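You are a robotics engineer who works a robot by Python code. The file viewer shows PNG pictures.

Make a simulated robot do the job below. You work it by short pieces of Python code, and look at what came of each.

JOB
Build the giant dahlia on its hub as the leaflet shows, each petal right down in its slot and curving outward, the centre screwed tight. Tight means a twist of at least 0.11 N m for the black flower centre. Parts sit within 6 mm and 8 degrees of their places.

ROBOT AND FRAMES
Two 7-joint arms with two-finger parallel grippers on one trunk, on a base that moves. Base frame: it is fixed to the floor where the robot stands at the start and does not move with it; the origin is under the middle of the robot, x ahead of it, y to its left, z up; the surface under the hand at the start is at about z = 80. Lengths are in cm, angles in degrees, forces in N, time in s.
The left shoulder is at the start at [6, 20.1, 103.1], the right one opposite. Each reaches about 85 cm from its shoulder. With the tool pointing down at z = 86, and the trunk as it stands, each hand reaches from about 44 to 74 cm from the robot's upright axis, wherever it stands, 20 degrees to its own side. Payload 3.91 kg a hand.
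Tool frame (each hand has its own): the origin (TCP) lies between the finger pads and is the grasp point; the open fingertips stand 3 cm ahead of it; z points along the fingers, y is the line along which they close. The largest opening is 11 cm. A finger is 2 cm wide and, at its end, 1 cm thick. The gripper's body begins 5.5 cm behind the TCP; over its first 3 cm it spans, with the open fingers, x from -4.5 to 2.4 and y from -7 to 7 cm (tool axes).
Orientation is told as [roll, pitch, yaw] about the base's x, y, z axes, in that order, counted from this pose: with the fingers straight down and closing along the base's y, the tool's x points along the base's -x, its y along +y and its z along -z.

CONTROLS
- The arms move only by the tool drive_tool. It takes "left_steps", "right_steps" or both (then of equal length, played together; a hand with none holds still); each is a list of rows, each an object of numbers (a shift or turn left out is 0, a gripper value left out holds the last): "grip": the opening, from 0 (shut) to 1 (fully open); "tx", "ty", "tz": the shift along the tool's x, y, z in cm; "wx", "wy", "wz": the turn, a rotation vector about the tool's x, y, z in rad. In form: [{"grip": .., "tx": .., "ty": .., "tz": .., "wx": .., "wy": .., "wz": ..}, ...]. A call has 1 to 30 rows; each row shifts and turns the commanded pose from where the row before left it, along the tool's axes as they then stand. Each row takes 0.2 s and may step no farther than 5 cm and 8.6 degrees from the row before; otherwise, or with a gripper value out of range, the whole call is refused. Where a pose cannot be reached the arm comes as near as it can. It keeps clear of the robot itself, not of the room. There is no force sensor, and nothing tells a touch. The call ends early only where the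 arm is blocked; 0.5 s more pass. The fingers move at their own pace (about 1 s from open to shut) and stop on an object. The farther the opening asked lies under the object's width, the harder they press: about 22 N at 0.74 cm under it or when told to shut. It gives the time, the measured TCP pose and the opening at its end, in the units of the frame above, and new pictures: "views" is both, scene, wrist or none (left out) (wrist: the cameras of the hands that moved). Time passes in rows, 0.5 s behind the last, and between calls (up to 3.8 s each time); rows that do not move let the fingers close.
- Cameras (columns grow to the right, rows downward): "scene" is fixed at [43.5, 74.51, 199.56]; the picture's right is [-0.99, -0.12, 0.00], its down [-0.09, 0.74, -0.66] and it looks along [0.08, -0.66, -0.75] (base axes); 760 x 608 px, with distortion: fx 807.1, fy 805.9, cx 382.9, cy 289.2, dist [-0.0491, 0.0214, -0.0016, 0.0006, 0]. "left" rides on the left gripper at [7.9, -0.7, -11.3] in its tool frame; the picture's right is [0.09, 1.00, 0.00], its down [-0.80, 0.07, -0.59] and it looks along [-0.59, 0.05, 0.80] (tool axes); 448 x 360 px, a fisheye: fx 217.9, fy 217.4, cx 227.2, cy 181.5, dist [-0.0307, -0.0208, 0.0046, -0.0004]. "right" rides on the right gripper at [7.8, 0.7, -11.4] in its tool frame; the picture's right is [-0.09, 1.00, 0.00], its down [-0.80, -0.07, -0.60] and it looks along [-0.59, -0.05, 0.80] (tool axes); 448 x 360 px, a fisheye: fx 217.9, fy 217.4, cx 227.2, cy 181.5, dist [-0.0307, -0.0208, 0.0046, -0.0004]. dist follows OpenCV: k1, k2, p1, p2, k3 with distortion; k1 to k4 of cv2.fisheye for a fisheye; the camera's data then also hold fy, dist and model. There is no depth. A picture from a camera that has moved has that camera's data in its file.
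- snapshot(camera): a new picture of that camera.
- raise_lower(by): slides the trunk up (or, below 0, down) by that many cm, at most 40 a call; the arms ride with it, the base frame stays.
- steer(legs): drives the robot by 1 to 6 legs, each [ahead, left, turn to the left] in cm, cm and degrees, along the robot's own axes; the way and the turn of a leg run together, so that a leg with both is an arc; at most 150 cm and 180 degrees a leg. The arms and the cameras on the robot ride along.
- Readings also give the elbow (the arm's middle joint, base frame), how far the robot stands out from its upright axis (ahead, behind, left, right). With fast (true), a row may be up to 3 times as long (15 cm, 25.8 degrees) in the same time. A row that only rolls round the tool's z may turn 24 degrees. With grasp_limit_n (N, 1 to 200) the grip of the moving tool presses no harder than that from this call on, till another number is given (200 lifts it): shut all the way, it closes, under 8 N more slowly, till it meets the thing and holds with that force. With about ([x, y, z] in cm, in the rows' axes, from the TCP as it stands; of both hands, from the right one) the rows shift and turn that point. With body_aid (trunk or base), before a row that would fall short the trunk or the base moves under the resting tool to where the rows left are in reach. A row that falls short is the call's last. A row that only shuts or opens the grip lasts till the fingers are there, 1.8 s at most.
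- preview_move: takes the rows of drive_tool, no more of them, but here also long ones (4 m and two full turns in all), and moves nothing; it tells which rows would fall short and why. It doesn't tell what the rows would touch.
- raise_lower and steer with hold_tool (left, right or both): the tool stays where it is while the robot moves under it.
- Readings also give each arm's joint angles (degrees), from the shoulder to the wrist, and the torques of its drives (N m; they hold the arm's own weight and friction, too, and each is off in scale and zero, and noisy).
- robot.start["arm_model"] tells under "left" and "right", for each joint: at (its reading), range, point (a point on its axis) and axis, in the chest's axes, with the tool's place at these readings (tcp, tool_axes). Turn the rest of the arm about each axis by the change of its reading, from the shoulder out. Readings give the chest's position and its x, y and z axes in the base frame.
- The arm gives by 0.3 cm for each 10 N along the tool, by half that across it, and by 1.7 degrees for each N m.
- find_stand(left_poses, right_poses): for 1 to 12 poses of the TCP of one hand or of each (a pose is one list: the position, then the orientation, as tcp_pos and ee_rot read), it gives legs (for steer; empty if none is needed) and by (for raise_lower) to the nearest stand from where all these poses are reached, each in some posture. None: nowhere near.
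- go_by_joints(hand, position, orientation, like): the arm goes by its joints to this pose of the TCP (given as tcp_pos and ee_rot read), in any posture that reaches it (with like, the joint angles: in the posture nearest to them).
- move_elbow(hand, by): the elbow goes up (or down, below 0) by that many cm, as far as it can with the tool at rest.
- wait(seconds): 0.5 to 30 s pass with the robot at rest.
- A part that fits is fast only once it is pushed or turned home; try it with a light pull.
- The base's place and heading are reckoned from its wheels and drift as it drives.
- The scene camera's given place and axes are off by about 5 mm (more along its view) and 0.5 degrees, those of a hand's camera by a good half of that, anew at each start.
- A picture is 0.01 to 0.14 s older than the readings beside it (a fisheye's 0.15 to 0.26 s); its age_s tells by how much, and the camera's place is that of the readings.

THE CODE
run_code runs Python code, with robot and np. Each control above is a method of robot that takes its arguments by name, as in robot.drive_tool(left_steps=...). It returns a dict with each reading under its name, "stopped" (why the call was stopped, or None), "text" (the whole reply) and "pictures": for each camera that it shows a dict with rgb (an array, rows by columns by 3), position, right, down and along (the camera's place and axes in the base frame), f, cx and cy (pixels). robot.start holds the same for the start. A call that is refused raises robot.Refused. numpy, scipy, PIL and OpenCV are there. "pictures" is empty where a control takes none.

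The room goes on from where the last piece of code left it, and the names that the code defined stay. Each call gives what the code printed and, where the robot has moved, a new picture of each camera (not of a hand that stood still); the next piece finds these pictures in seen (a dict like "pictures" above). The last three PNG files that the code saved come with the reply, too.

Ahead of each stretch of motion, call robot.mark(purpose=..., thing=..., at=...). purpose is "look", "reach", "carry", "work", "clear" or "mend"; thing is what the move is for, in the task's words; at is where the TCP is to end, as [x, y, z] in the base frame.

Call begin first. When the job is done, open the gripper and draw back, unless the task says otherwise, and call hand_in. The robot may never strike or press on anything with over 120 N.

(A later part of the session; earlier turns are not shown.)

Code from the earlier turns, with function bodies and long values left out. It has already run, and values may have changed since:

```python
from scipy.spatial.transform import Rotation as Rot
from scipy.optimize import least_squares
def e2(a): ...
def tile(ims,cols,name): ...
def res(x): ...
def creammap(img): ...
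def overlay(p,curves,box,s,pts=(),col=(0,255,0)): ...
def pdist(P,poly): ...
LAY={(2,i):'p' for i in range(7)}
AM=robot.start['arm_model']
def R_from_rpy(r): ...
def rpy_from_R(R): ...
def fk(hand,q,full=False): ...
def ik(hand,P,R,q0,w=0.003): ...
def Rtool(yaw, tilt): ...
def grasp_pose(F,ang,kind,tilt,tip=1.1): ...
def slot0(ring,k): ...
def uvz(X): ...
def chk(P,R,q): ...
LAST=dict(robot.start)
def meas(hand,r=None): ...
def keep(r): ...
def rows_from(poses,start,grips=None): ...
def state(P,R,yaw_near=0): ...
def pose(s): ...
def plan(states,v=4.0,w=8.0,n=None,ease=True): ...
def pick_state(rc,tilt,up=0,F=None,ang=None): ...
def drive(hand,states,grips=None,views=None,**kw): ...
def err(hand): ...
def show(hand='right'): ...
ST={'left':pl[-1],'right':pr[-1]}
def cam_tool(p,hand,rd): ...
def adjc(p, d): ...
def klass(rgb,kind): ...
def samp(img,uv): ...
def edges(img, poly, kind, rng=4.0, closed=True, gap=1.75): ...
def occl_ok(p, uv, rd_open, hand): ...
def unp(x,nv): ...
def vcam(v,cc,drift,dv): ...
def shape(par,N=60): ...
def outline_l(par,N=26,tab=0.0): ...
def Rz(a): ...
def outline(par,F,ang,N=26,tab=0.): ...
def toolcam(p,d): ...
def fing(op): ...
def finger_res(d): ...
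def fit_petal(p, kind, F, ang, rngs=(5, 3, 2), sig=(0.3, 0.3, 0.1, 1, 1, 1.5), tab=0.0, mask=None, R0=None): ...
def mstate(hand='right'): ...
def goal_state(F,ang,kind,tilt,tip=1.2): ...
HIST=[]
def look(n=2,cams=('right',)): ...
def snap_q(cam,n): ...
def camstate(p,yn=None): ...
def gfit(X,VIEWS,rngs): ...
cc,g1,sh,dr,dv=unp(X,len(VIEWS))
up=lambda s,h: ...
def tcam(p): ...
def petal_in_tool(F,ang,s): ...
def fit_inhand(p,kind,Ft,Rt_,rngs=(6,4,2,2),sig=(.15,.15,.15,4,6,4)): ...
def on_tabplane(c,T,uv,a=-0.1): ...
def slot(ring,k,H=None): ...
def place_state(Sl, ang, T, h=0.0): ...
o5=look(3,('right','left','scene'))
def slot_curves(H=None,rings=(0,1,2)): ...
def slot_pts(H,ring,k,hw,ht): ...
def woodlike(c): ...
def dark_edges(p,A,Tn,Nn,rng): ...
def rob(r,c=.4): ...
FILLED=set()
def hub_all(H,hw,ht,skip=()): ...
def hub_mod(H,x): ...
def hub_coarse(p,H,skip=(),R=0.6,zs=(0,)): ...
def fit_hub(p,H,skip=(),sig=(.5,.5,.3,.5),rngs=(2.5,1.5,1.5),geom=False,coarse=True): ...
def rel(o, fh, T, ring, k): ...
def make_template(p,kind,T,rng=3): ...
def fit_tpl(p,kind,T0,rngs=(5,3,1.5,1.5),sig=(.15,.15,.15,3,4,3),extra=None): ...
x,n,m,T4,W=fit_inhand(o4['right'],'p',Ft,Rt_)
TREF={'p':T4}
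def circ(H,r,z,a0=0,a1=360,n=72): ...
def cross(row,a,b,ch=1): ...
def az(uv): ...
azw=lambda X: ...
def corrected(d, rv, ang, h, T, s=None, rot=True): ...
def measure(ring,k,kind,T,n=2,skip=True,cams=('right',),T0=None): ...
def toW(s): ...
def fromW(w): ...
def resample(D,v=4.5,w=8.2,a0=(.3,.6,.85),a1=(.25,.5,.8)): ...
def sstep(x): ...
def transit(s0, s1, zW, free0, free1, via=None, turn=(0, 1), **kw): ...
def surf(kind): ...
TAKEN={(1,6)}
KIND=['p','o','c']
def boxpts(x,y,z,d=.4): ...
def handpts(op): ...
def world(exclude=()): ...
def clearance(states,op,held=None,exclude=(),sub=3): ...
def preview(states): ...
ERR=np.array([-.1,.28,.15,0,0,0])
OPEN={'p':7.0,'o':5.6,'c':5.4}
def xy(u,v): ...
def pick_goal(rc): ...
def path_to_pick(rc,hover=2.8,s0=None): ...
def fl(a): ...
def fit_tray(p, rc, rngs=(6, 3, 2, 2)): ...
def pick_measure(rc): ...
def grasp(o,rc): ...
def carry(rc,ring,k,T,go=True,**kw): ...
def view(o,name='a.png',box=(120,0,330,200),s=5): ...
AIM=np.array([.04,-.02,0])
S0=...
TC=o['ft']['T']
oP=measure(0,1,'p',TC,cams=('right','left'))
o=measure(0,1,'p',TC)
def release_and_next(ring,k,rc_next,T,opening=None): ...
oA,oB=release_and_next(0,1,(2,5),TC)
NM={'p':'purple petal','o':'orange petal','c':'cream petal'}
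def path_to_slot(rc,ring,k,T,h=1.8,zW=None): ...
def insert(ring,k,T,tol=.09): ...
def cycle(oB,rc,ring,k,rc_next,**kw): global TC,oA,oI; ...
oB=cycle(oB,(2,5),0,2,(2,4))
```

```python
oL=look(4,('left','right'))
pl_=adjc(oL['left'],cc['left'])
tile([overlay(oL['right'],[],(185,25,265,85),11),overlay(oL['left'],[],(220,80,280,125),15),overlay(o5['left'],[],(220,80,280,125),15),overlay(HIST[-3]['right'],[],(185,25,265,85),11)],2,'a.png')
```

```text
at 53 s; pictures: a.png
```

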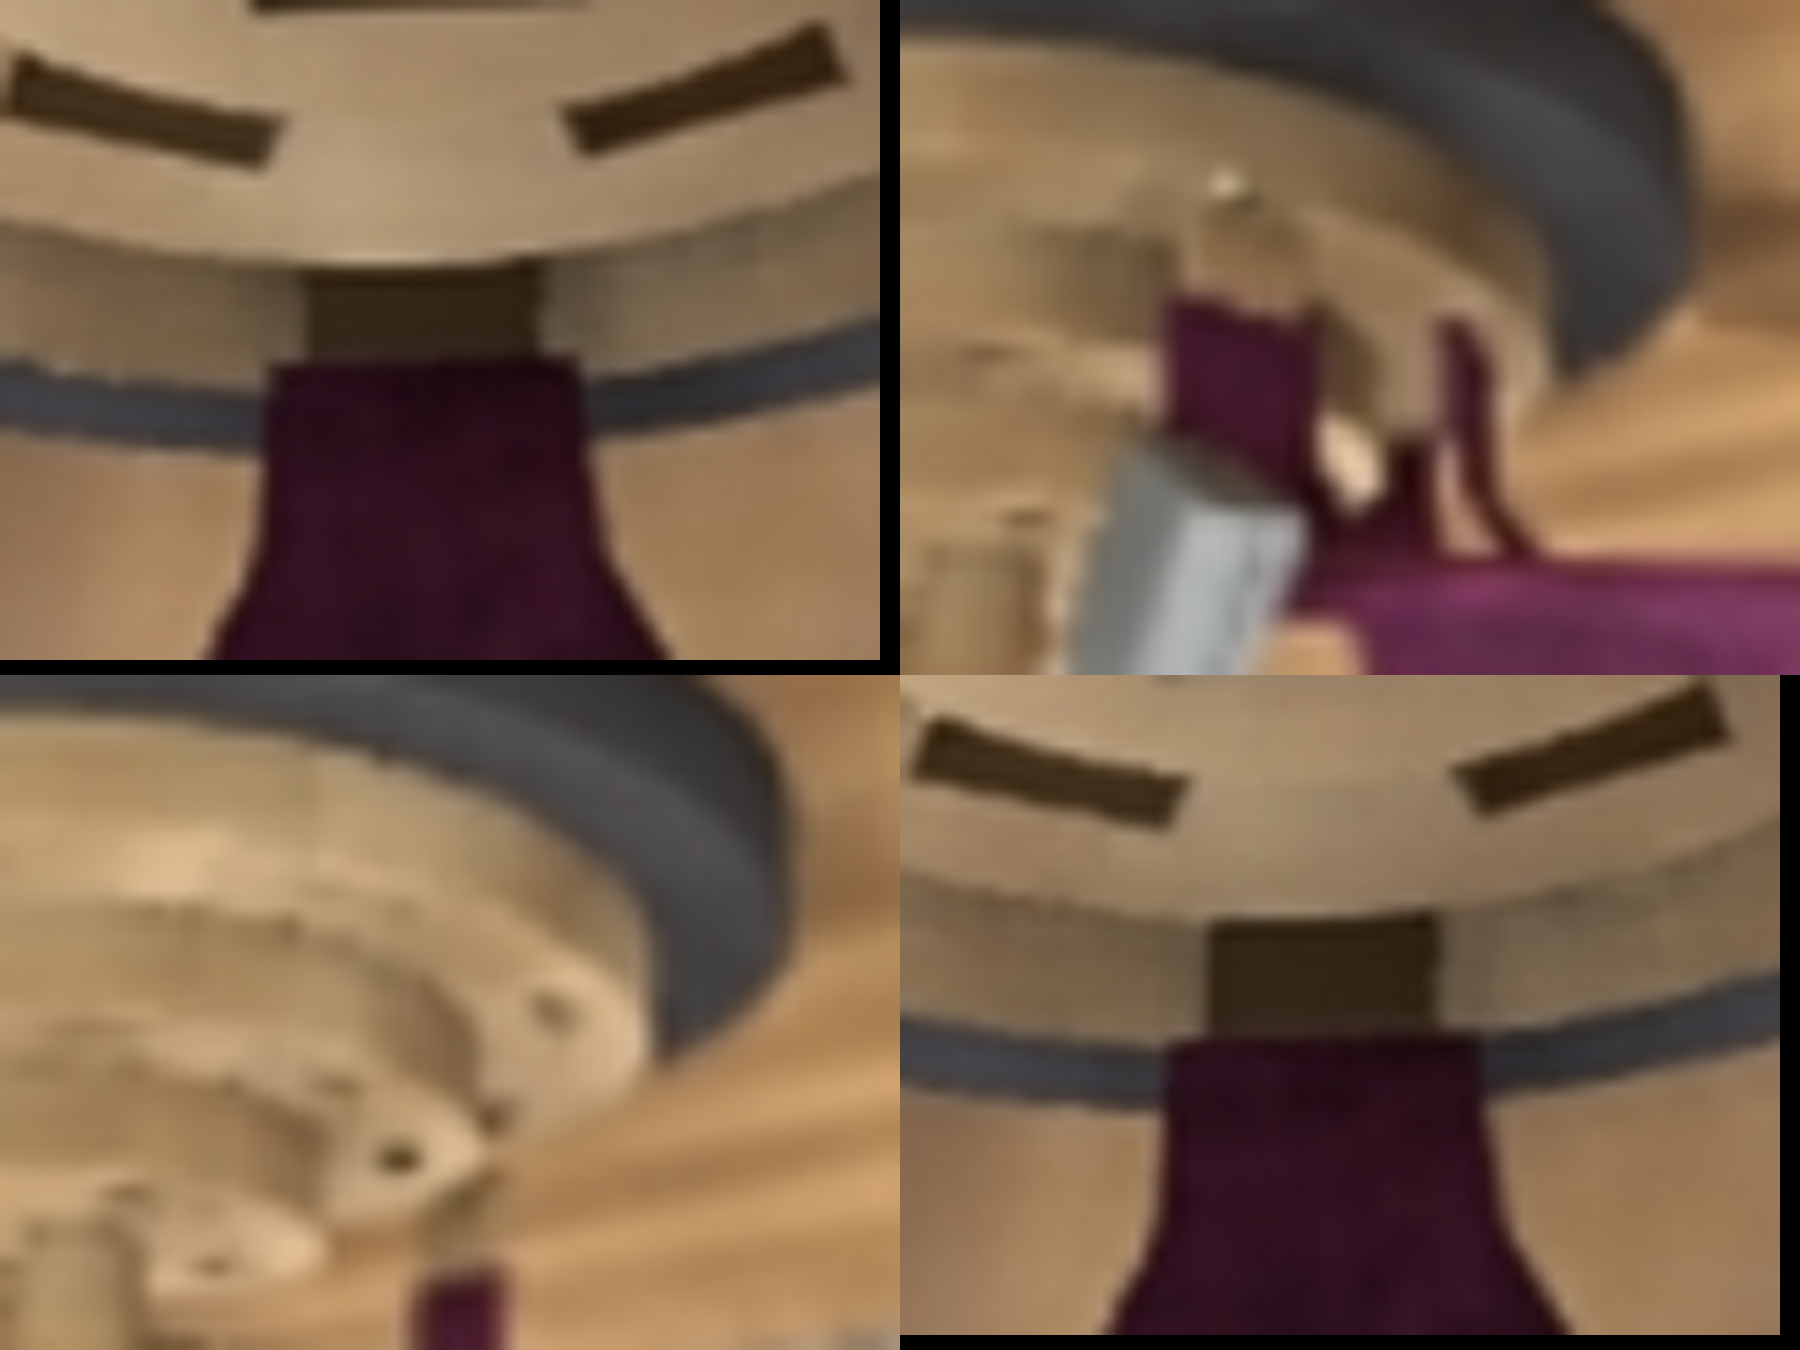

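```python
TC=oI['ft']['T']; ang=slot(0,2)[1]
G=corrected((oI['d2']-AIM)*[.7,.7,1],oI['rv2'],ang,oI['d2'][2]-.4,TC,rot=False); s=ST['right']
drive('right',[(s+G)/2,G,G]); show(); o=measure(0,2,'p',TC)
```

```text
t 53.9 err [-0.1   0.24  0.17] [ 0.15  0.23 -0.15] open 5.78 q [-19.7, 89.3, 43.6, 46.3, -51.3, 45.8, -26.5] tq [-3.59, -20.24, 3.56, -1.87, -0.28, -0.01, -0.11] chest [-3.62, -10.1, 110.96]
hub [-0.17   0.124 -0.09  -0.104] 72 0.25 | inhand [ 0.    -0.005 -0.012 -0.03  -0.902 -0.133] 82 0.14
   rel [ 0.004 -0.059  0.495] [ 0.407  0.585 -0.946] | refit [ 0.084 -0.055  0.401] [ 0.369 -0.316 -1.082]
at 54 s; pictures: scene, right
```

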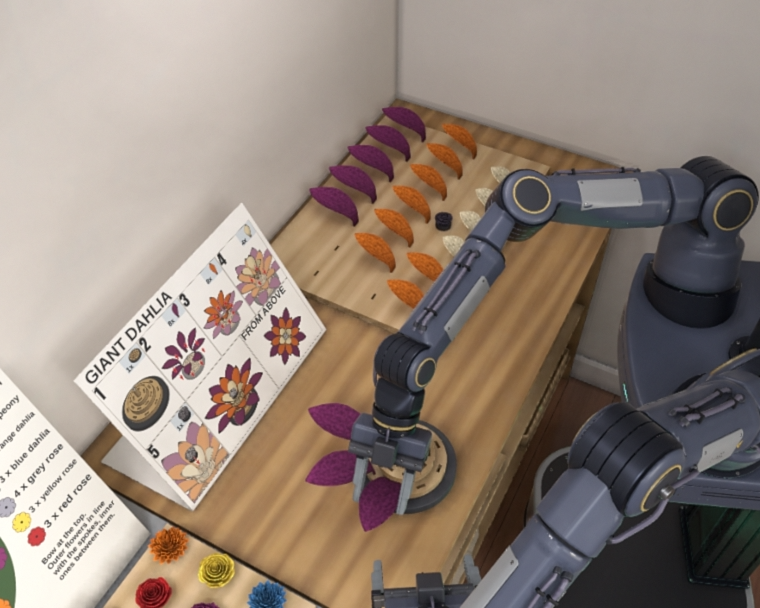

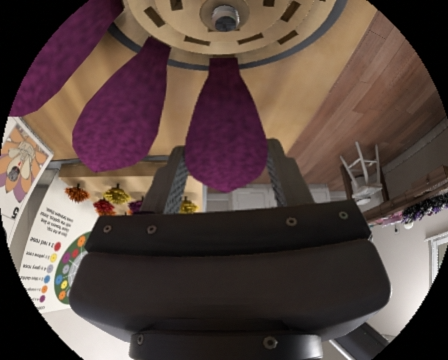

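```python
def seat(ring,k,T,h):
    kind=KIND[ring]; robot.mark(purpose='work',thing=NM[kind],at=fl(up(ST['right'],-h)[:3]))
    S0=up(ST['right'],-h-0.05)
    drive('right',[up(S0,h/3),up(S0,-.1),up(S0,-.25)]); show(); return measure(ring,k,kind,T)
def path_to_slot(rc,ring,k,T,h=1.9,zW=None):
    G=place_state(*slot(ring,k),T,h)-ERR
    via=[xy(54,-8)] if rc in((2,6),(2,5)) else None
    zW=[116.5,118.5,119][ring] if zW is None else zW
    return transit(ST['right'],G,zW,7 if rc[0]>0 else 5,[5,4,3][ring],via=via,turn=(0.1 if rc[0]==2 else 0,.93),a0=(.12,.3,.6,.85),a1=(.15,.4,.75))
TC=o['ft']['T']; o=seat(0,2,TC,o['d2'][2]+.04)
if o['d'][2]<0.08:
    oA,oB=release_and_next(0,2,(2,4),TC); view(oA)
```

```text
t 54.8 err [-0.1   0.54  0.46] [ 0.31  0.03 -0.06] open 5.78 q [-19.6, 89.8, 43.3, 46.4, -51.5, 44.9, -26.6] tq [-2.33, -16.98, 1.54, -0.4, -0.38, 1.17, -0.01] chest [-3.63, -10.1, 110.97]
hub [-0.028  0.251 -0.124 -0.051] 68 0.25 | inhand [ 0.016 -0.008  0.002  0.196  0.549 -0.221] 82 0.16
   rel [ 0.108 -0.078 -0.119] [ 0.127 -0.558 -1.156] | refit [ 0.076 -0.048 -0.068] [ 0.33  -0.011 -1.376]
hub [-0.072  0.103  0.135  0.01 ] 67 0.2 | inhand [ 0.403  0.266  0.246 -0.348  2.131  0.997] 82 0.13
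   rel [-0.14  -0.195 -0.446] [-0.1   -0.188 -1.139] | refit [ 0.081 -0.055 -0.002] [-0.428  1.947 -0.145]
20 {'hand-tray(2, 3)': (1.1, 17.0), 'hand-tray(2, 4)': (1.2, 17.0)} every row is in reach
t 60.1 err [-0.05  0.31  0.19] [0.27 0.   0.27] open 6.95 q [18.1, 62.0, 8.8, 53.7, -50.1, 34.0, 34.1] tq [-6.58, -21.14, 2.61, -4.3, -0.1, -0.34, -0.01] chest [-3.59, -10.25, 111.1]
tray shift [-0.017 -0.001  0.068] 175 0.17 delta [ 0.1   -0.094 -2.768 -0.184 -0.036 -0.21 ] in tray axes [ 0.128 -0.051 -2.768]
at 60 s; pictures: scene, right, a.png
```

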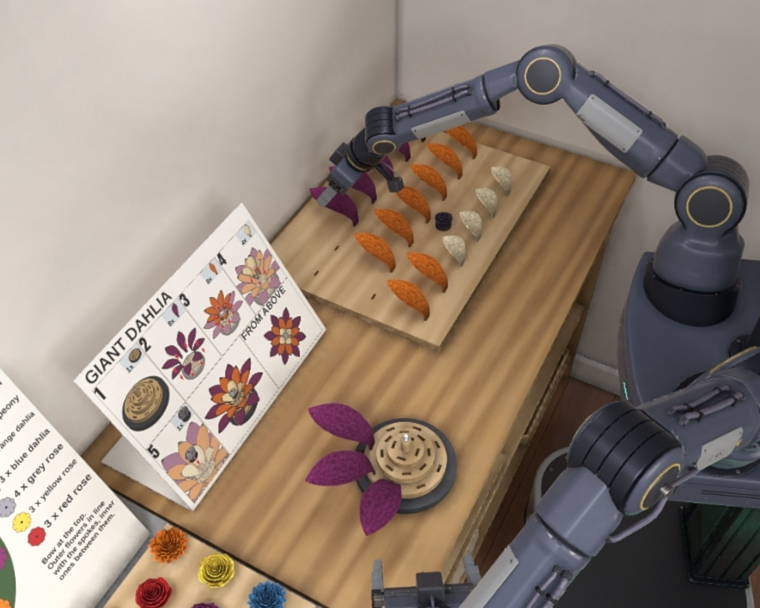

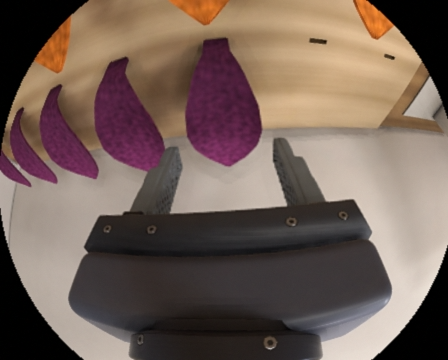

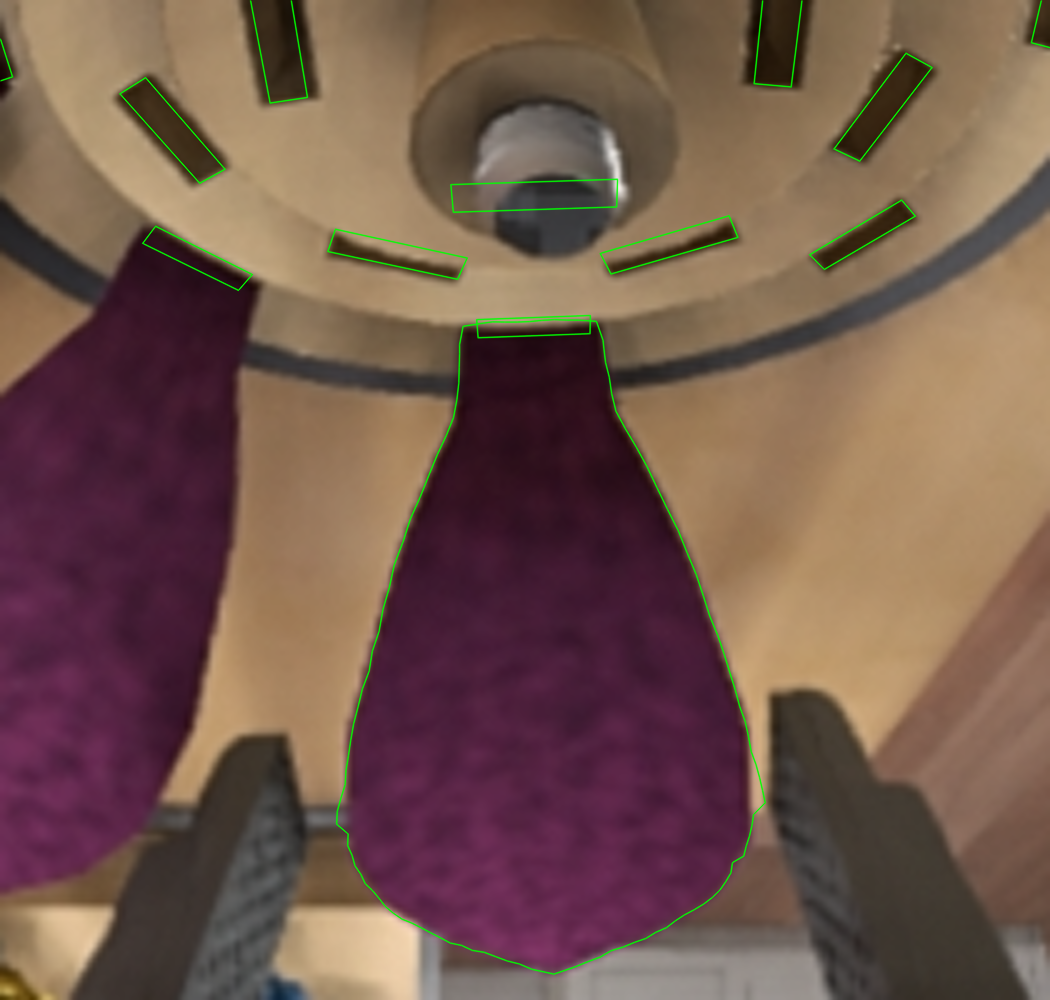

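```python
def insert(ring,k,T,tol=.09):
    kind=KIND[ring]; ang=slot(ring,k)[1]; ang+=360*np.round((ST['right'][5]-ang)/360)
    o=measure(ring,k,kind,T); T=o['ft']['T']; d,rv=o['d2'],o['rv2']
    if o['fh']['n']<25 or o['fh']['med']>.3 or np.abs(d[:2]).max()>.8 or np.abs(rv).max()>6: print('CHECK'); return None,T,o
    for it in range(3):
        if np.abs((d-AIM)[:2]).max()<(tol if it==0 else .14) and np.abs(rv).max()<1.6: break
        G=corrected(d-AIM,rv*.85,ang,1.55,T,rot=np.abs(rv).max()>.6); s=ST['right']
        drive('right',[s+(G-s)*np.array([.8,.8,.6,.8,.8,.8]),G,G]); o=measure(ring,k,kind,T); d,rv=o['d'],o['rv']
    h1=min(1.42,d[2]); G1=corrected((d-AIM)*[.85,.85,1],rv,ang,h1,T,rot=False)
    drive('right',[G1,up(G1,1.05-h1),up(G1,.6-h1),up(G1,.6-h1)]); o=measure(ring,k,kind,T)
    if not(o['d'][2]<0.9 and o['d2'][2]<0.98 and abs(o['ft']['x'][4])<2): show(); print('NOT IN'); return None,T,o
    o=seat(ring,k,T,o['d'][2]-.04)
    return (o['d'][2]<.1 and o['d2'][2]<.12),T,o
def release_and_next(ring,k,rc_next,T,opening=None):
    kind=KIND[ring]
    robot.mark(purpose='clear',thing=NM[kind],at=fl(up(ST['right'],3)[:3]))
    op=OPEN[kind] if opening is None else opening
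    drive('right',[up(ST['right'],.2)]*2,[op/11]*2); FILLED.add((ring,k))
    oA=measure(ring,k,kind,T)
    if rc_next is None: return oA,None
    pts=path_to_pick(rc_next); pv=preview(pts if len(pts)<=30 else pts[1::2]+[pts[-1]]); print(len(pts),clearance(pts[2:],op),pv)
    if 'every row' not in pv: return oA,None
    robot.mark(purpose='reach',thing=NM[LAY[rc_next]],at=fl(pick_goal(rc_next)[:3]))
    gr=[None]*(len(pts)+1); gr[5]=OPEN[LAY[rc_next]]/11 if OPEN[LAY[rc_next]]!=op else None
    drive('right',pts+[pts[-1]],gr); show()
    return oA,pick_measure(rc_next)
oB=cycle(oB,(2,4),0,3,(2,3))
```

```text
t 62.1 err [-0.06  0.38  0.5 ] [-0.04 -0.09  0.11] open 5.79 q [18.3, 65.1, 7.2, 52.5, -50.6, 31.5, 35.3] tq [-5.4, -19.13, 1.93, -2.68, -0.02, 0.32, -0.03] chest [-3.59, -10.24, 111.11]
grip [-0.022  0.001  0.149 -0.648  0.212  0.114] 77 0.1
27 {'hand-tray(2, 3)': (0.9, 0.7), 'petal-wall': (1.2, 0.7), 'hand-hub(0, 2)': (1.8, 26.0), 'petal-tray(2, 3)': (1.9, 0.0), 'petal-post': (1.9, 21.7)}
every row is in reach
t 68.2 err [-0.15  0.35 -0.04] [ 0.21  0.05 -0.03] open 5.79 q [-17.7, 91.6, 53.6, 45.6, -44.1, 66.7, -69.1] tq [-5.71, -20.86, 5.39, -0.59, 0.57, -0.02, -0.02] chest [-3.63, -10.09, 110.97]
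hub [-0.146  0.208 -0.001 -0.164] 73 0.14 | inhand [-0.025  0.023  0.059  0.114  0.083  0.181] 83 0.12
   rel [-0.289  0.036  1.662] [-0.07  -0.01   0.131] | refit [-0.322  0.052  1.728] [0.044 0.074 0.312]
hub [-0.056  0.187  0.099 -0.236] 72 0.13 | inhand [-0.002 -0.     0.007 -0.091  0.006 -0.069] 83 0.11
   rel [ 0.024 -0.057  1.671] [0.019 0.054 0.402] | refit [ 0.021 -0.058  1.678] [-0.071  0.059  0.333]
hub [-0.015  0.092 -0.045 -0.219] 73 0.13 | inhand [-0.009  0.001  0.008 -0.09   1.137 -0.062] 83 0.14
   rel [ 0.129 -0.028  0.744] [0.011 0.059 0.405] | refit [ 0.021 -0.03   0.857] [-0.083  1.196  0.344]
t 71.0 err [-0.17  0.39  0.19] [0.17 0.12 0.02] open 5.79 q [-18.2, 93.9, 52.9, 44.1, -44.1, 65.3, -70.2] tq [-3.53, -18.72, 3.27, -0.49, -0.28, 0.12, -0.07] chest [-3.68, -10.08, 110.97]
hub [-0.157  0.126  0.035 -0.109] 72 0.2 | inhand [ 0.037 -0.007 -0.02  -0.093  2.901 -0.205] 83 0.12
   rel [ 0.293 -0.05  -0.264] [-0.023 -0.023  0.254] | refit [ 0.081 -0.046 -0.014] [-0.122  2.878  0.048]
hub [-0.074  0.213  0.109 -0.036] 71 0.17 | inhand [ 0.063 -0.012  0.112 -0.576  1.618 -0.169] 83 0.12
   rel [ 0.147 -0.007 -0.262] [0.133 0.339 0.225] | refit [ 0.071 -0.055 -0.   ] [-0.447  1.956  0.06 ]
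25 {'hand-tray(2, 2)': (1.1, 22.0), 'hand-tray(2, 3)': (1.2, 22.0), 'hand-post': (3.9, 3.0)} every row is in reach
t 77.3 err [-0.22  0.26  0.29] [0.23 0.12 0.01] open 7.0 q [26.4, 58.9, 10.3, 55.2, -45.1, 31.7, 23.8] tq [-5.6, -20.64, 3.08, -4.15, -0.15, -0.36, 0.01] chest [-3.59, -10.17, 111.2]
tray shift [ 0.025 -0.038  0.127] 167 0.17 delta [ 0.115 -0.051 -2.672 -0.037 -0.209  0.107] in tray axes [ 0.125 -0.006 -2.672]
at 77 s; pictures: scene, right, a.png
```

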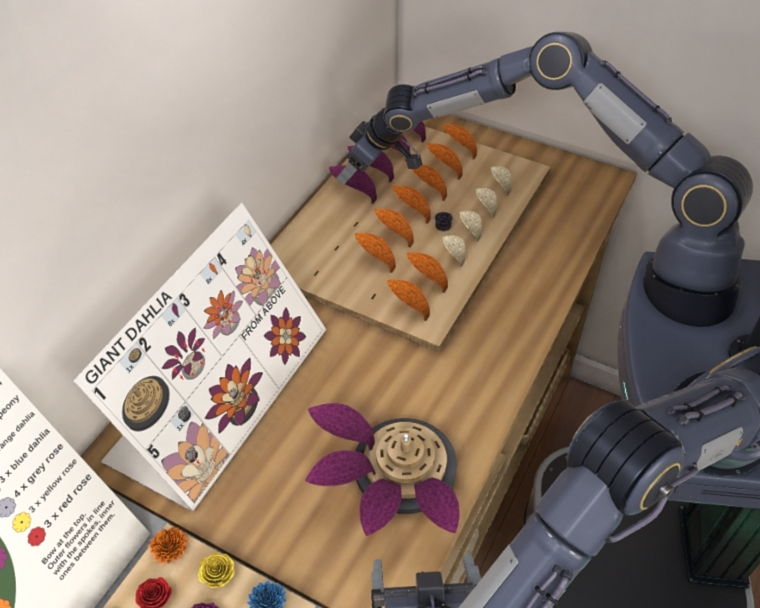

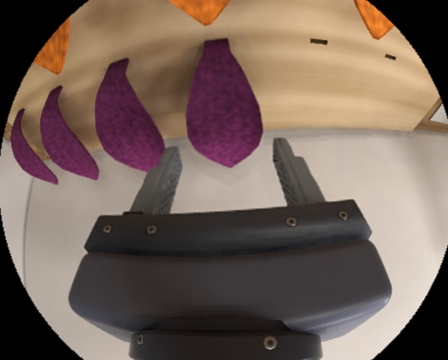

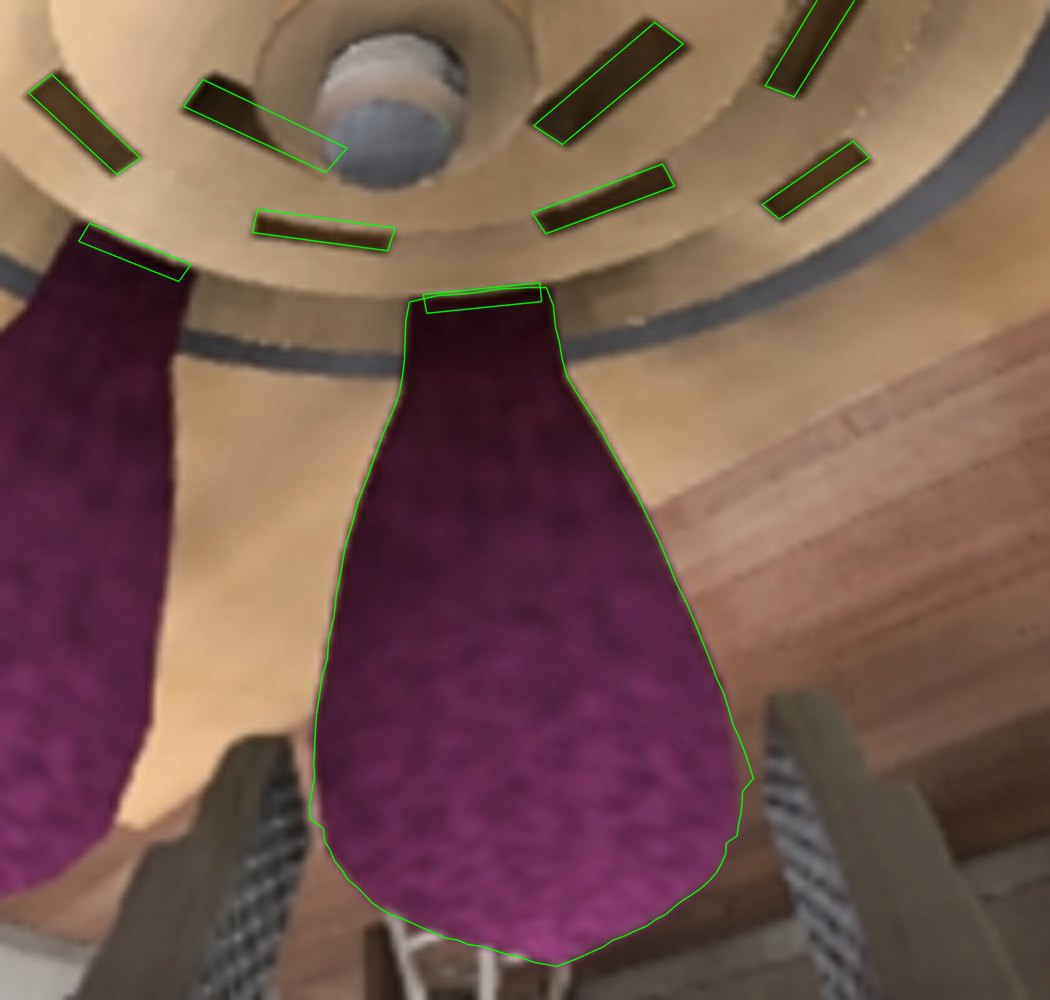

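```python
RB_={0:.2,1:.2,2:.2}
def path_to_slot(rc,ring,k,T,h=1.85,zW=None):
    Sl,a=slot(ring,k); G=place_state(Sl+e2(a)*RB_[ring],a,T,h)-ERR
    zW=[116.5,118.5,119][ring] if zW is None else zW
    return transit(ST['right'],G,zW,7 if rc[0]>0 else 5,[5,4,3][ring],turn=(0.05 if rc[0]==2 else 0,.95),a0=(.12,.3,.6,.85),a1=(.15,.4,.75))
def grasp(o,rc):
    d=o['delta'].copy(); d[3:]=0; s=ST['right']; G=s+d
    drive('right',[s+d*[.8,.8,.4,0,0,0],s+d*[1,1,.85,0,0,0],G,G,G],[None]*4+[0]); TAKEN.add(rc); show()
    return LAST['right_opening']
oB=cycle(oB,(2,3),0,4,(2,2))
```

```text
t 79.5 err [-0.19  0.17  0.37] [-0.08  0.03 -0.14] open 5.8 q [26.6, 61.9, 9.1, 54.0, -45.5, 29.3, 24.3] tq [-6.25, -20.13, 2.55, -4.32, -0.06, -0.27, -0.07] chest [-3.58, -10.17, 111.2]
grip [-0.075  0.002  0.086 -0.06   0.446  0.391] 83 0.13
32 {'hand-tray(2, 2)': (0.9, 0.0), 'petal-wall': (1.2, 0.7), 'petal-tray(2, 2)': (1.9, 0.0), 'hand-hub(0, 3)': (2.1, 31.0), 'petal-hub(0, 3)': (2.6, 31.0)}
every row is in reach
t 87.5 err [-0.2   0.22  0.19] [-0.16  0.12 -0.07] open 5.8 q [-18.4, 93.2, 56.6, 43.0, -45.9, 91.7, -107.4] tq [-5.52, -20.2, 5.07, -0.24, 0.65, 0.31, -0.04] chest [-3.6, -10.06, 110.96]
hub [-0.218 -0.023 -0.044 -0.267] 60 0.15 | inhand [ 0.008  0.017 -0.009 -0.216 -0.391  0.089] 83 0.11
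   rel [0.015 0.024 1.829] [ 0.152 -0.067  0.088] | refit [0.057 0.014 1.785] [-0.064 -0.458  0.176]
hub [-0.354  0.061 -0.022 -0.121] 61 0.2 | inhand [-0.022 -0.02   0.036  0.172  2.931 -0.233] 83 0.15
   rel [0.273 0.014 0.837] [ 0.058 -0.767  0.235] | refit [-0.005  0.029  1.142] [0.225 2.165 0.005]
t 88.6 err [-0.31  0.4   0.45] [ 0.02  0.48 -0.12] open 5.8 q [-18.6, 94.3, 56.2, 42.2, -45.8, 91.4, -108.1] tq [-2.47, -19.61, 2.46, -1.59, -1.14, -0.56, -0.06] chest [-3.86, -10.0, 111.08]
NOT IN
at 89 s; pictures: scene, right, a.png
```

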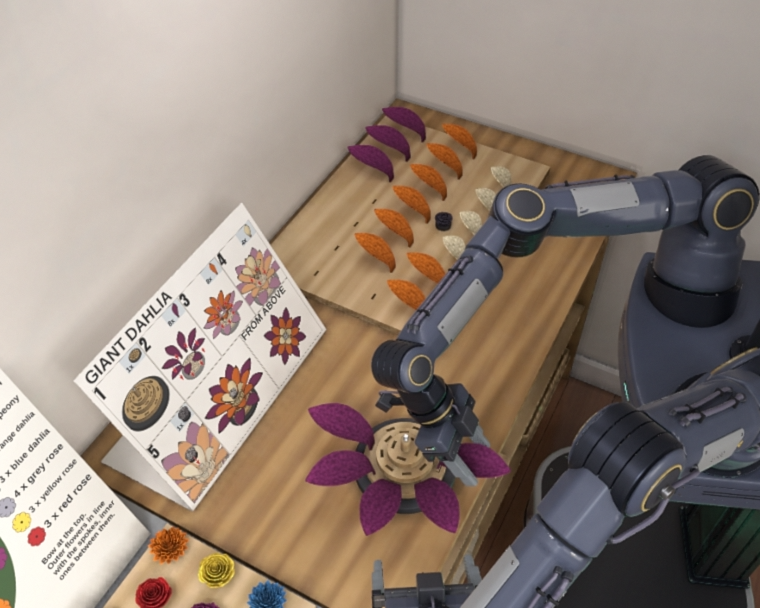

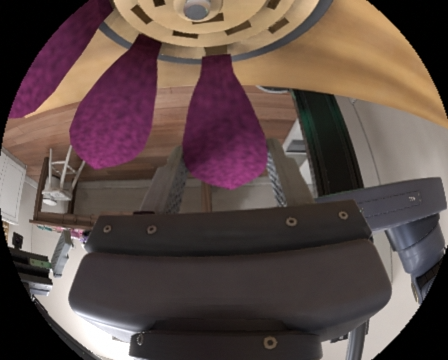

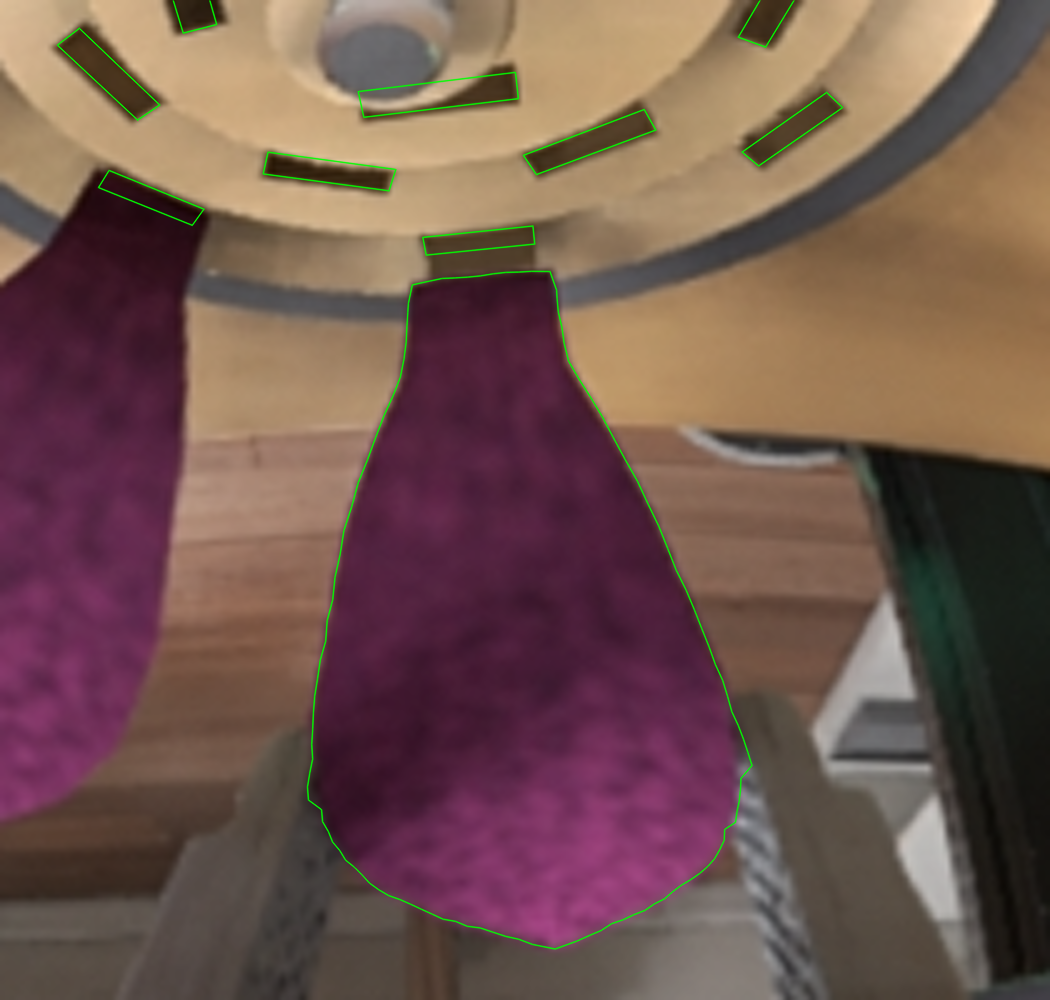

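```python
AIM=np.array([.07,-.045,0]); ang=slot(0,4)[1]
robot.mark(purpose='mend',thing='purple petal',at=fl(ST['right'][:3]))
G=ST['right']+np.r_[Rz(ang)@[.08,-.12,.12],0,0,0]
drive('right',[G,G]); show(); o=measure(0,4,'p',TC)
```

```text
t 89.3 err [-0.04  0.24  0.29] [-0.19  0.33 -0.01] open 5.8 q [-18.7, 94.3, 56.1, 42.1, -46.0, 91.3, -108.1] tq [-4.73, -20.03, 4.75, -0.29, 0.38, 0.05, -0.04] chest [-3.67, -9.97, 110.93]
hub [-0.043  0.124  0.023 -0.118] 61 0.19 | inhand [-0.03  -0.009  0.053  0.28   2.794 -0.112] 83 0.14
   rel [ 0.246 -0.02   0.836] [ 0.048 -0.731  0.096] | refit [-0.028  0.004  1.145] [ 0.327  2.064 -0.013]
at 89 s; pictures: scene
```

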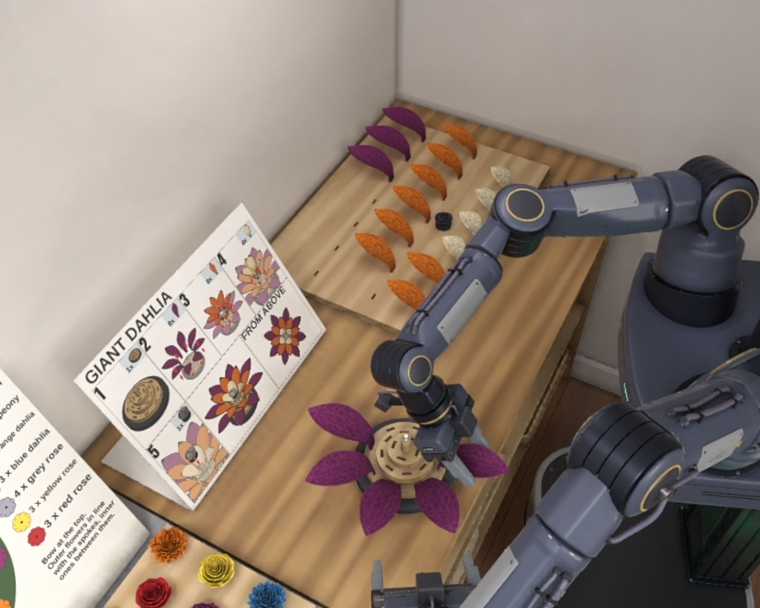

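```python
TC=o['ft']['T']
G=corrected(o['d2']-AIM,o['rv2']*.9,ang,1.55,TC); s=ST['right']
drive('right',[s+(G-s)*np.array([.5,.5,.7,.5,.5,.5]),G,G]); show(); o=measure(0,4,'p',TC)
view(o,box=(170,20,270,90),s=12)
```

```text
t 90.0 err [-0.12  0.41  0.21] [-0.37 -0.2  -0.08] open 5.8 q [-18.7, 94.5, 56.7, 40.8, -45.0, 92.5, -108.8] tq [-5.82, -19.68, 5.35, -0.4, 0.79, 0.28, -0.11] chest [-3.67, -9.98, 110.95]
hub [-0.307  0.159  0.002 -0.092] 63 0.2 | inhand [ 0.027 -0.    -0.031 -0.31  -2.637 -0.126] 83 0.13
   rel [-0.199 -0.068  1.447] [-0.022  0.724  0.089] | refit [ 0.062 -0.085  1.179] [-0.331 -1.914 -0.035]
at 90 s; pictures: scene, right, a.png
```

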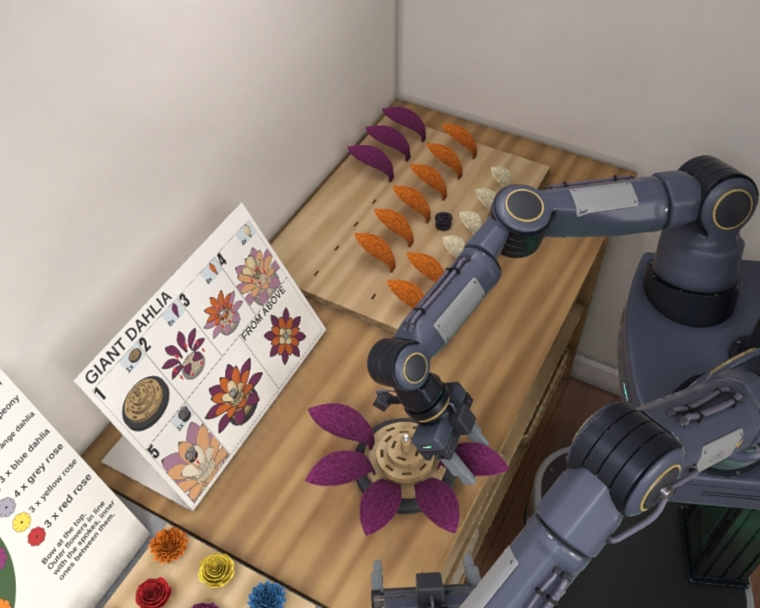

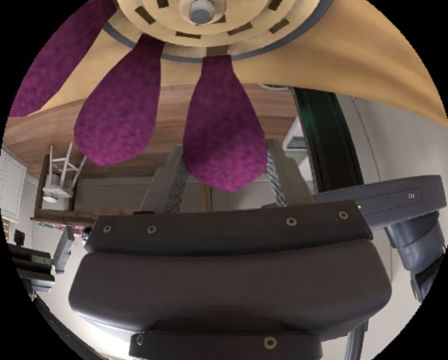

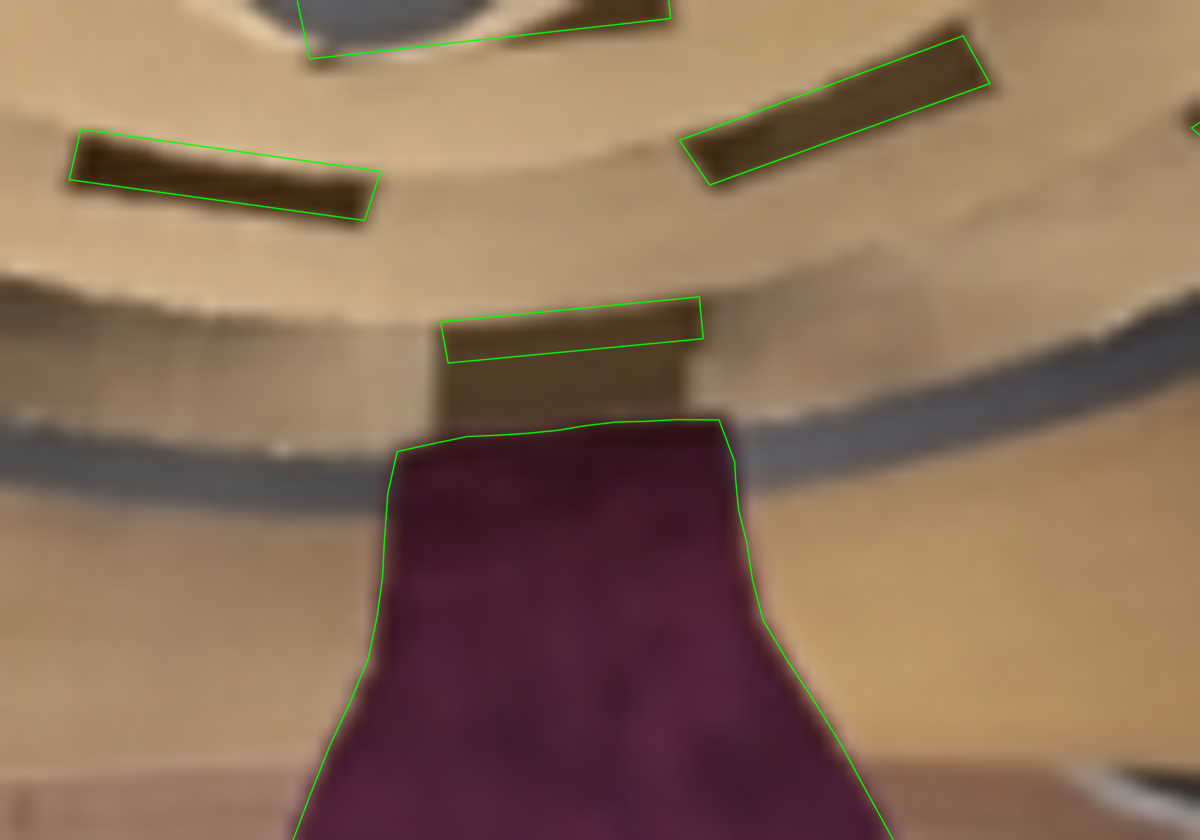

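```python
TC=o['ft']['T']; s=ST['right']
G1=corrected(o['d2']-AIM,o['rv2']*.8,ang,1.15,TC)
drive('right',[G1,up(G1,-.3),up(G1,-.6),up(G1,-.6)]); show(); o=measure(0,4,'p',TC)
```

```text
t 91.0 err [-0.18  0.31  0.14] [-0.15  0.29 -0.2 ] open 5.8 q [-18.6, 94.6, 56.0, 41.9, -45.7, 91.1, -108.3] tq [-5.22, -20.67, 4.98, 0.02, 0.62, 0.12, -0.04] chest [-3.68, -9.98, 110.95]
hub [-0.161  0.03  -0.288 -0.15 ] 62 0.23 | inhand [-0.006  0.008  0.017  0.289  1.494  0.234] 83 0.12
   rel [ 0.143 -0.061  0.734] [ 0.009 -0.847 -0.131] | refit [ 0.005 -0.048  0.886] [0.298 0.646 0.106]
at 91 s; pictures: scene, right
```

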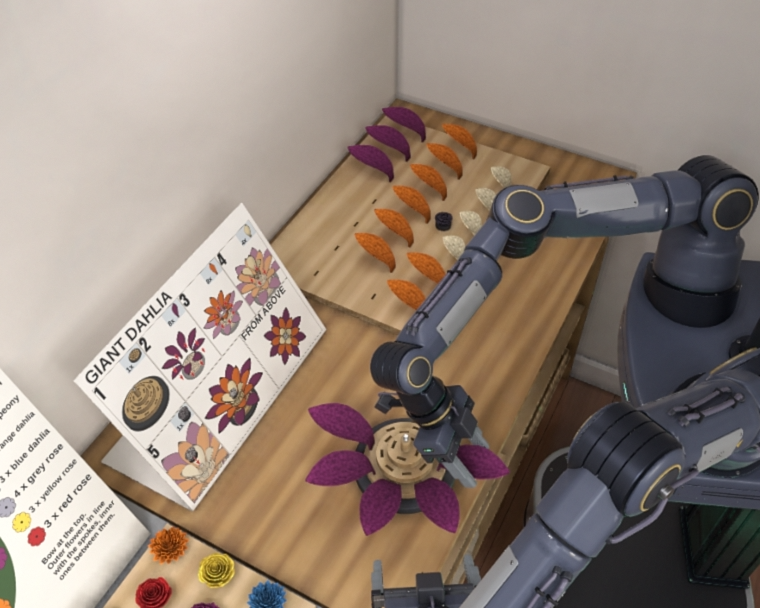

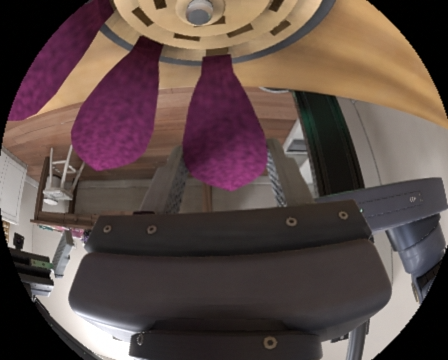

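```python
o=seat(0,4,TC,o['d'][2]-.02)
if o['d2'][2]<0.1:
    oA,oB=release_and_next(0,4,(2,2),TC); view(oA)
```

```text
t 92.0 err [-0.15  0.35  0.4 ] [-0.01  0.15 -0.21] open 5.8 q [-18.4, 95.3, 55.5, 42.2, -45.8, 90.1, -108.5] tq [-4.19, -18.28, 3.03, -1.45, -0.58, -0.58, -0.16] chest [-3.8, -10.03, 111.01]
hub [-0.237  0.164  0.015 -0.237] 61 0.26 | inhand [0.012 0.003 0.014 0.296 3.178 0.099] 83 0.15
   rel [ 0.309 -0.061 -0.267] [-0.185 -0.783 -0.086] | refit [ 0.045 -0.04   0.039] [0.112 2.396 0.011]
hub [-0.156  0.078  0.142 -0.315] 60 0.17 | inhand [0.076 0.005 0.157 0.183 2.61  0.311] 83 0.16
   rel [ 0.214 -0.027 -0.385] [-0.178 -0.778 -0.14 ] | refit [ 0.06  -0.033  0.012] [0.006 1.833 0.168]
30 {'hand-tray(2, 1)': (1.1, 27.0), 'hand-tray(2, 2)': (1.2, 27.0)} every row is in reach
t 100.3 err [-0.1   0.33  0.18] [-0.16  0.06  0.4 ] open 6.98 q [35.3, 57.9, 14.2, 52.9, -39.9, 31.9, 10.6] tq [-5.22, -21.11, 3.14, -4.27, -0.02, -0.51, -0.03] chest [-3.71, -10.2, 111.11]
tray shift [-0.042 -0.136  0.253] 174 0.2 delta [-0.008 -0.146 -2.631  0.389 -0.027 -0.522] in tray axes [ 0.046 -0.139 -2.631]
at 100 s; pictures: scene, right, a.png
```

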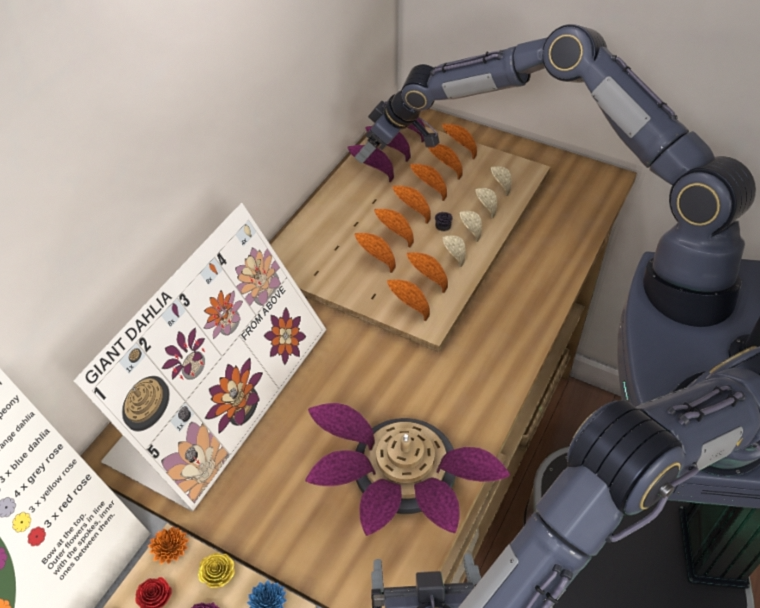

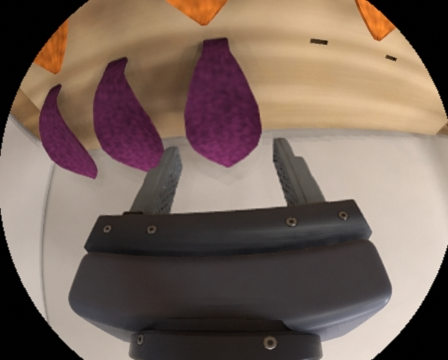

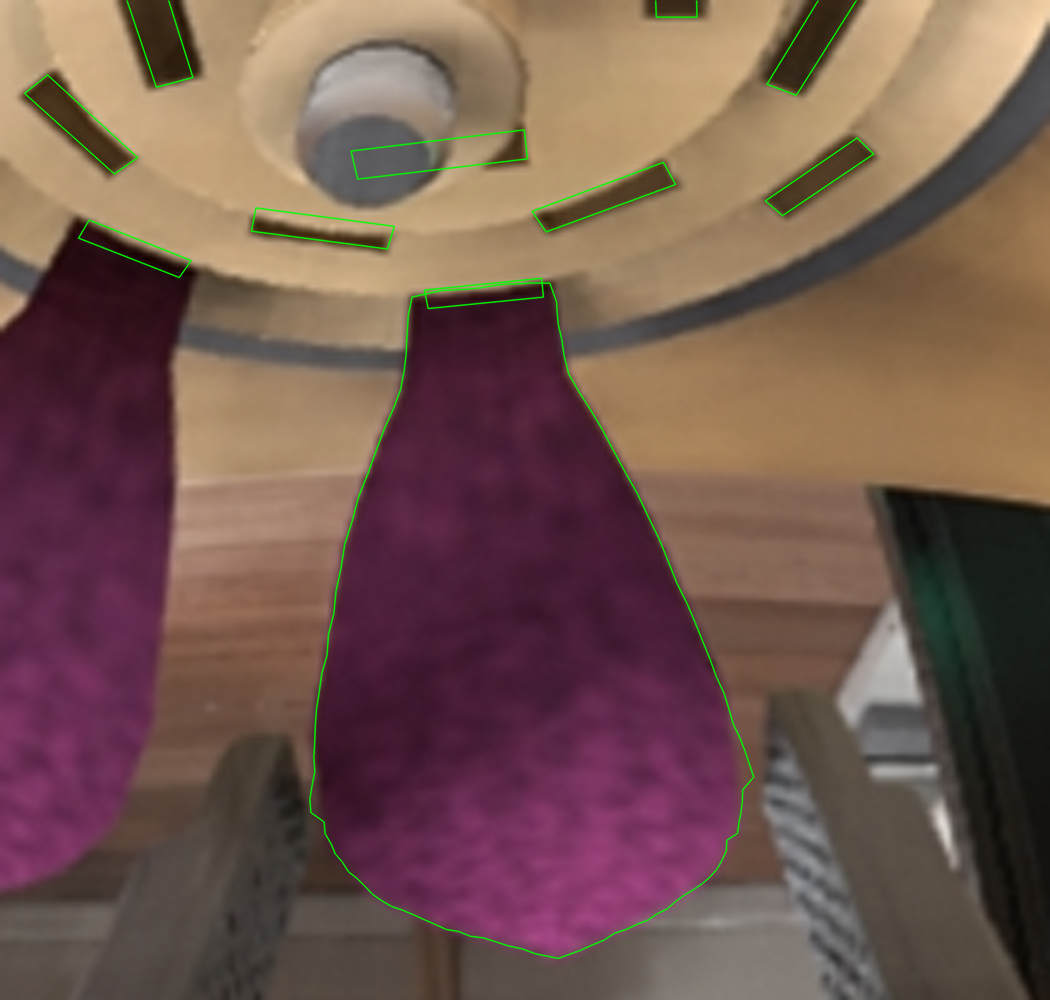

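```python
def best_margin(s,q0):
    P,R=pose(s); C=np.array(LAST['chest position']); rg=np.array(AM['right']['range'])
    def rs(q):
        p,Rt=fk('right',q); m=np.minimum(q-rg[:,0],rg[:,1]-q)
        return np.r_[(P-C-p)*10,Rot.from_matrix(R@Rt.T).as_rotvec()*200,np.exp(-m/10)]
    f=least_squares(rs,q0); return f.x.round(0),fk('right',f.x,True)[2][3]+C
print(best_margin(place_state(*slot(0,5),T4),[-22,95,52,39,-57,109,-151]))
print(best_margin(place_state(*slot(0,-3),T4),[-54,98,-63,39,49,107,168]))
print(best_margin(place_state(*slot(0,-3),T4),[-39,87,-6,39,0,107,170]))
print(best_margin(place_state(*slot(0,-2),T4),[-39,87,-6,39,-27,95,150]))
```

```text
(array([ -27.,   90.,   29.,   39.,  -37.,  102., -158.]), array([ 32.308, -15.85 , 116.335]))
(array([-55., 102., -74.,  39.,  59., 109., 169.]), array([ 21.307,  -2.532, 113.988]))
(array([-55., 102., -74.,  39.,  59., 109., 169.]), array([ 21.307,  -2.532, 113.988]))
(array([-47.,  91., -32.,  39.,  -2.,  92., 140.]), array([ 25.137,  -6.82 , 119.288]))
at 100 s; pictures: none, as the robot has not moved
```

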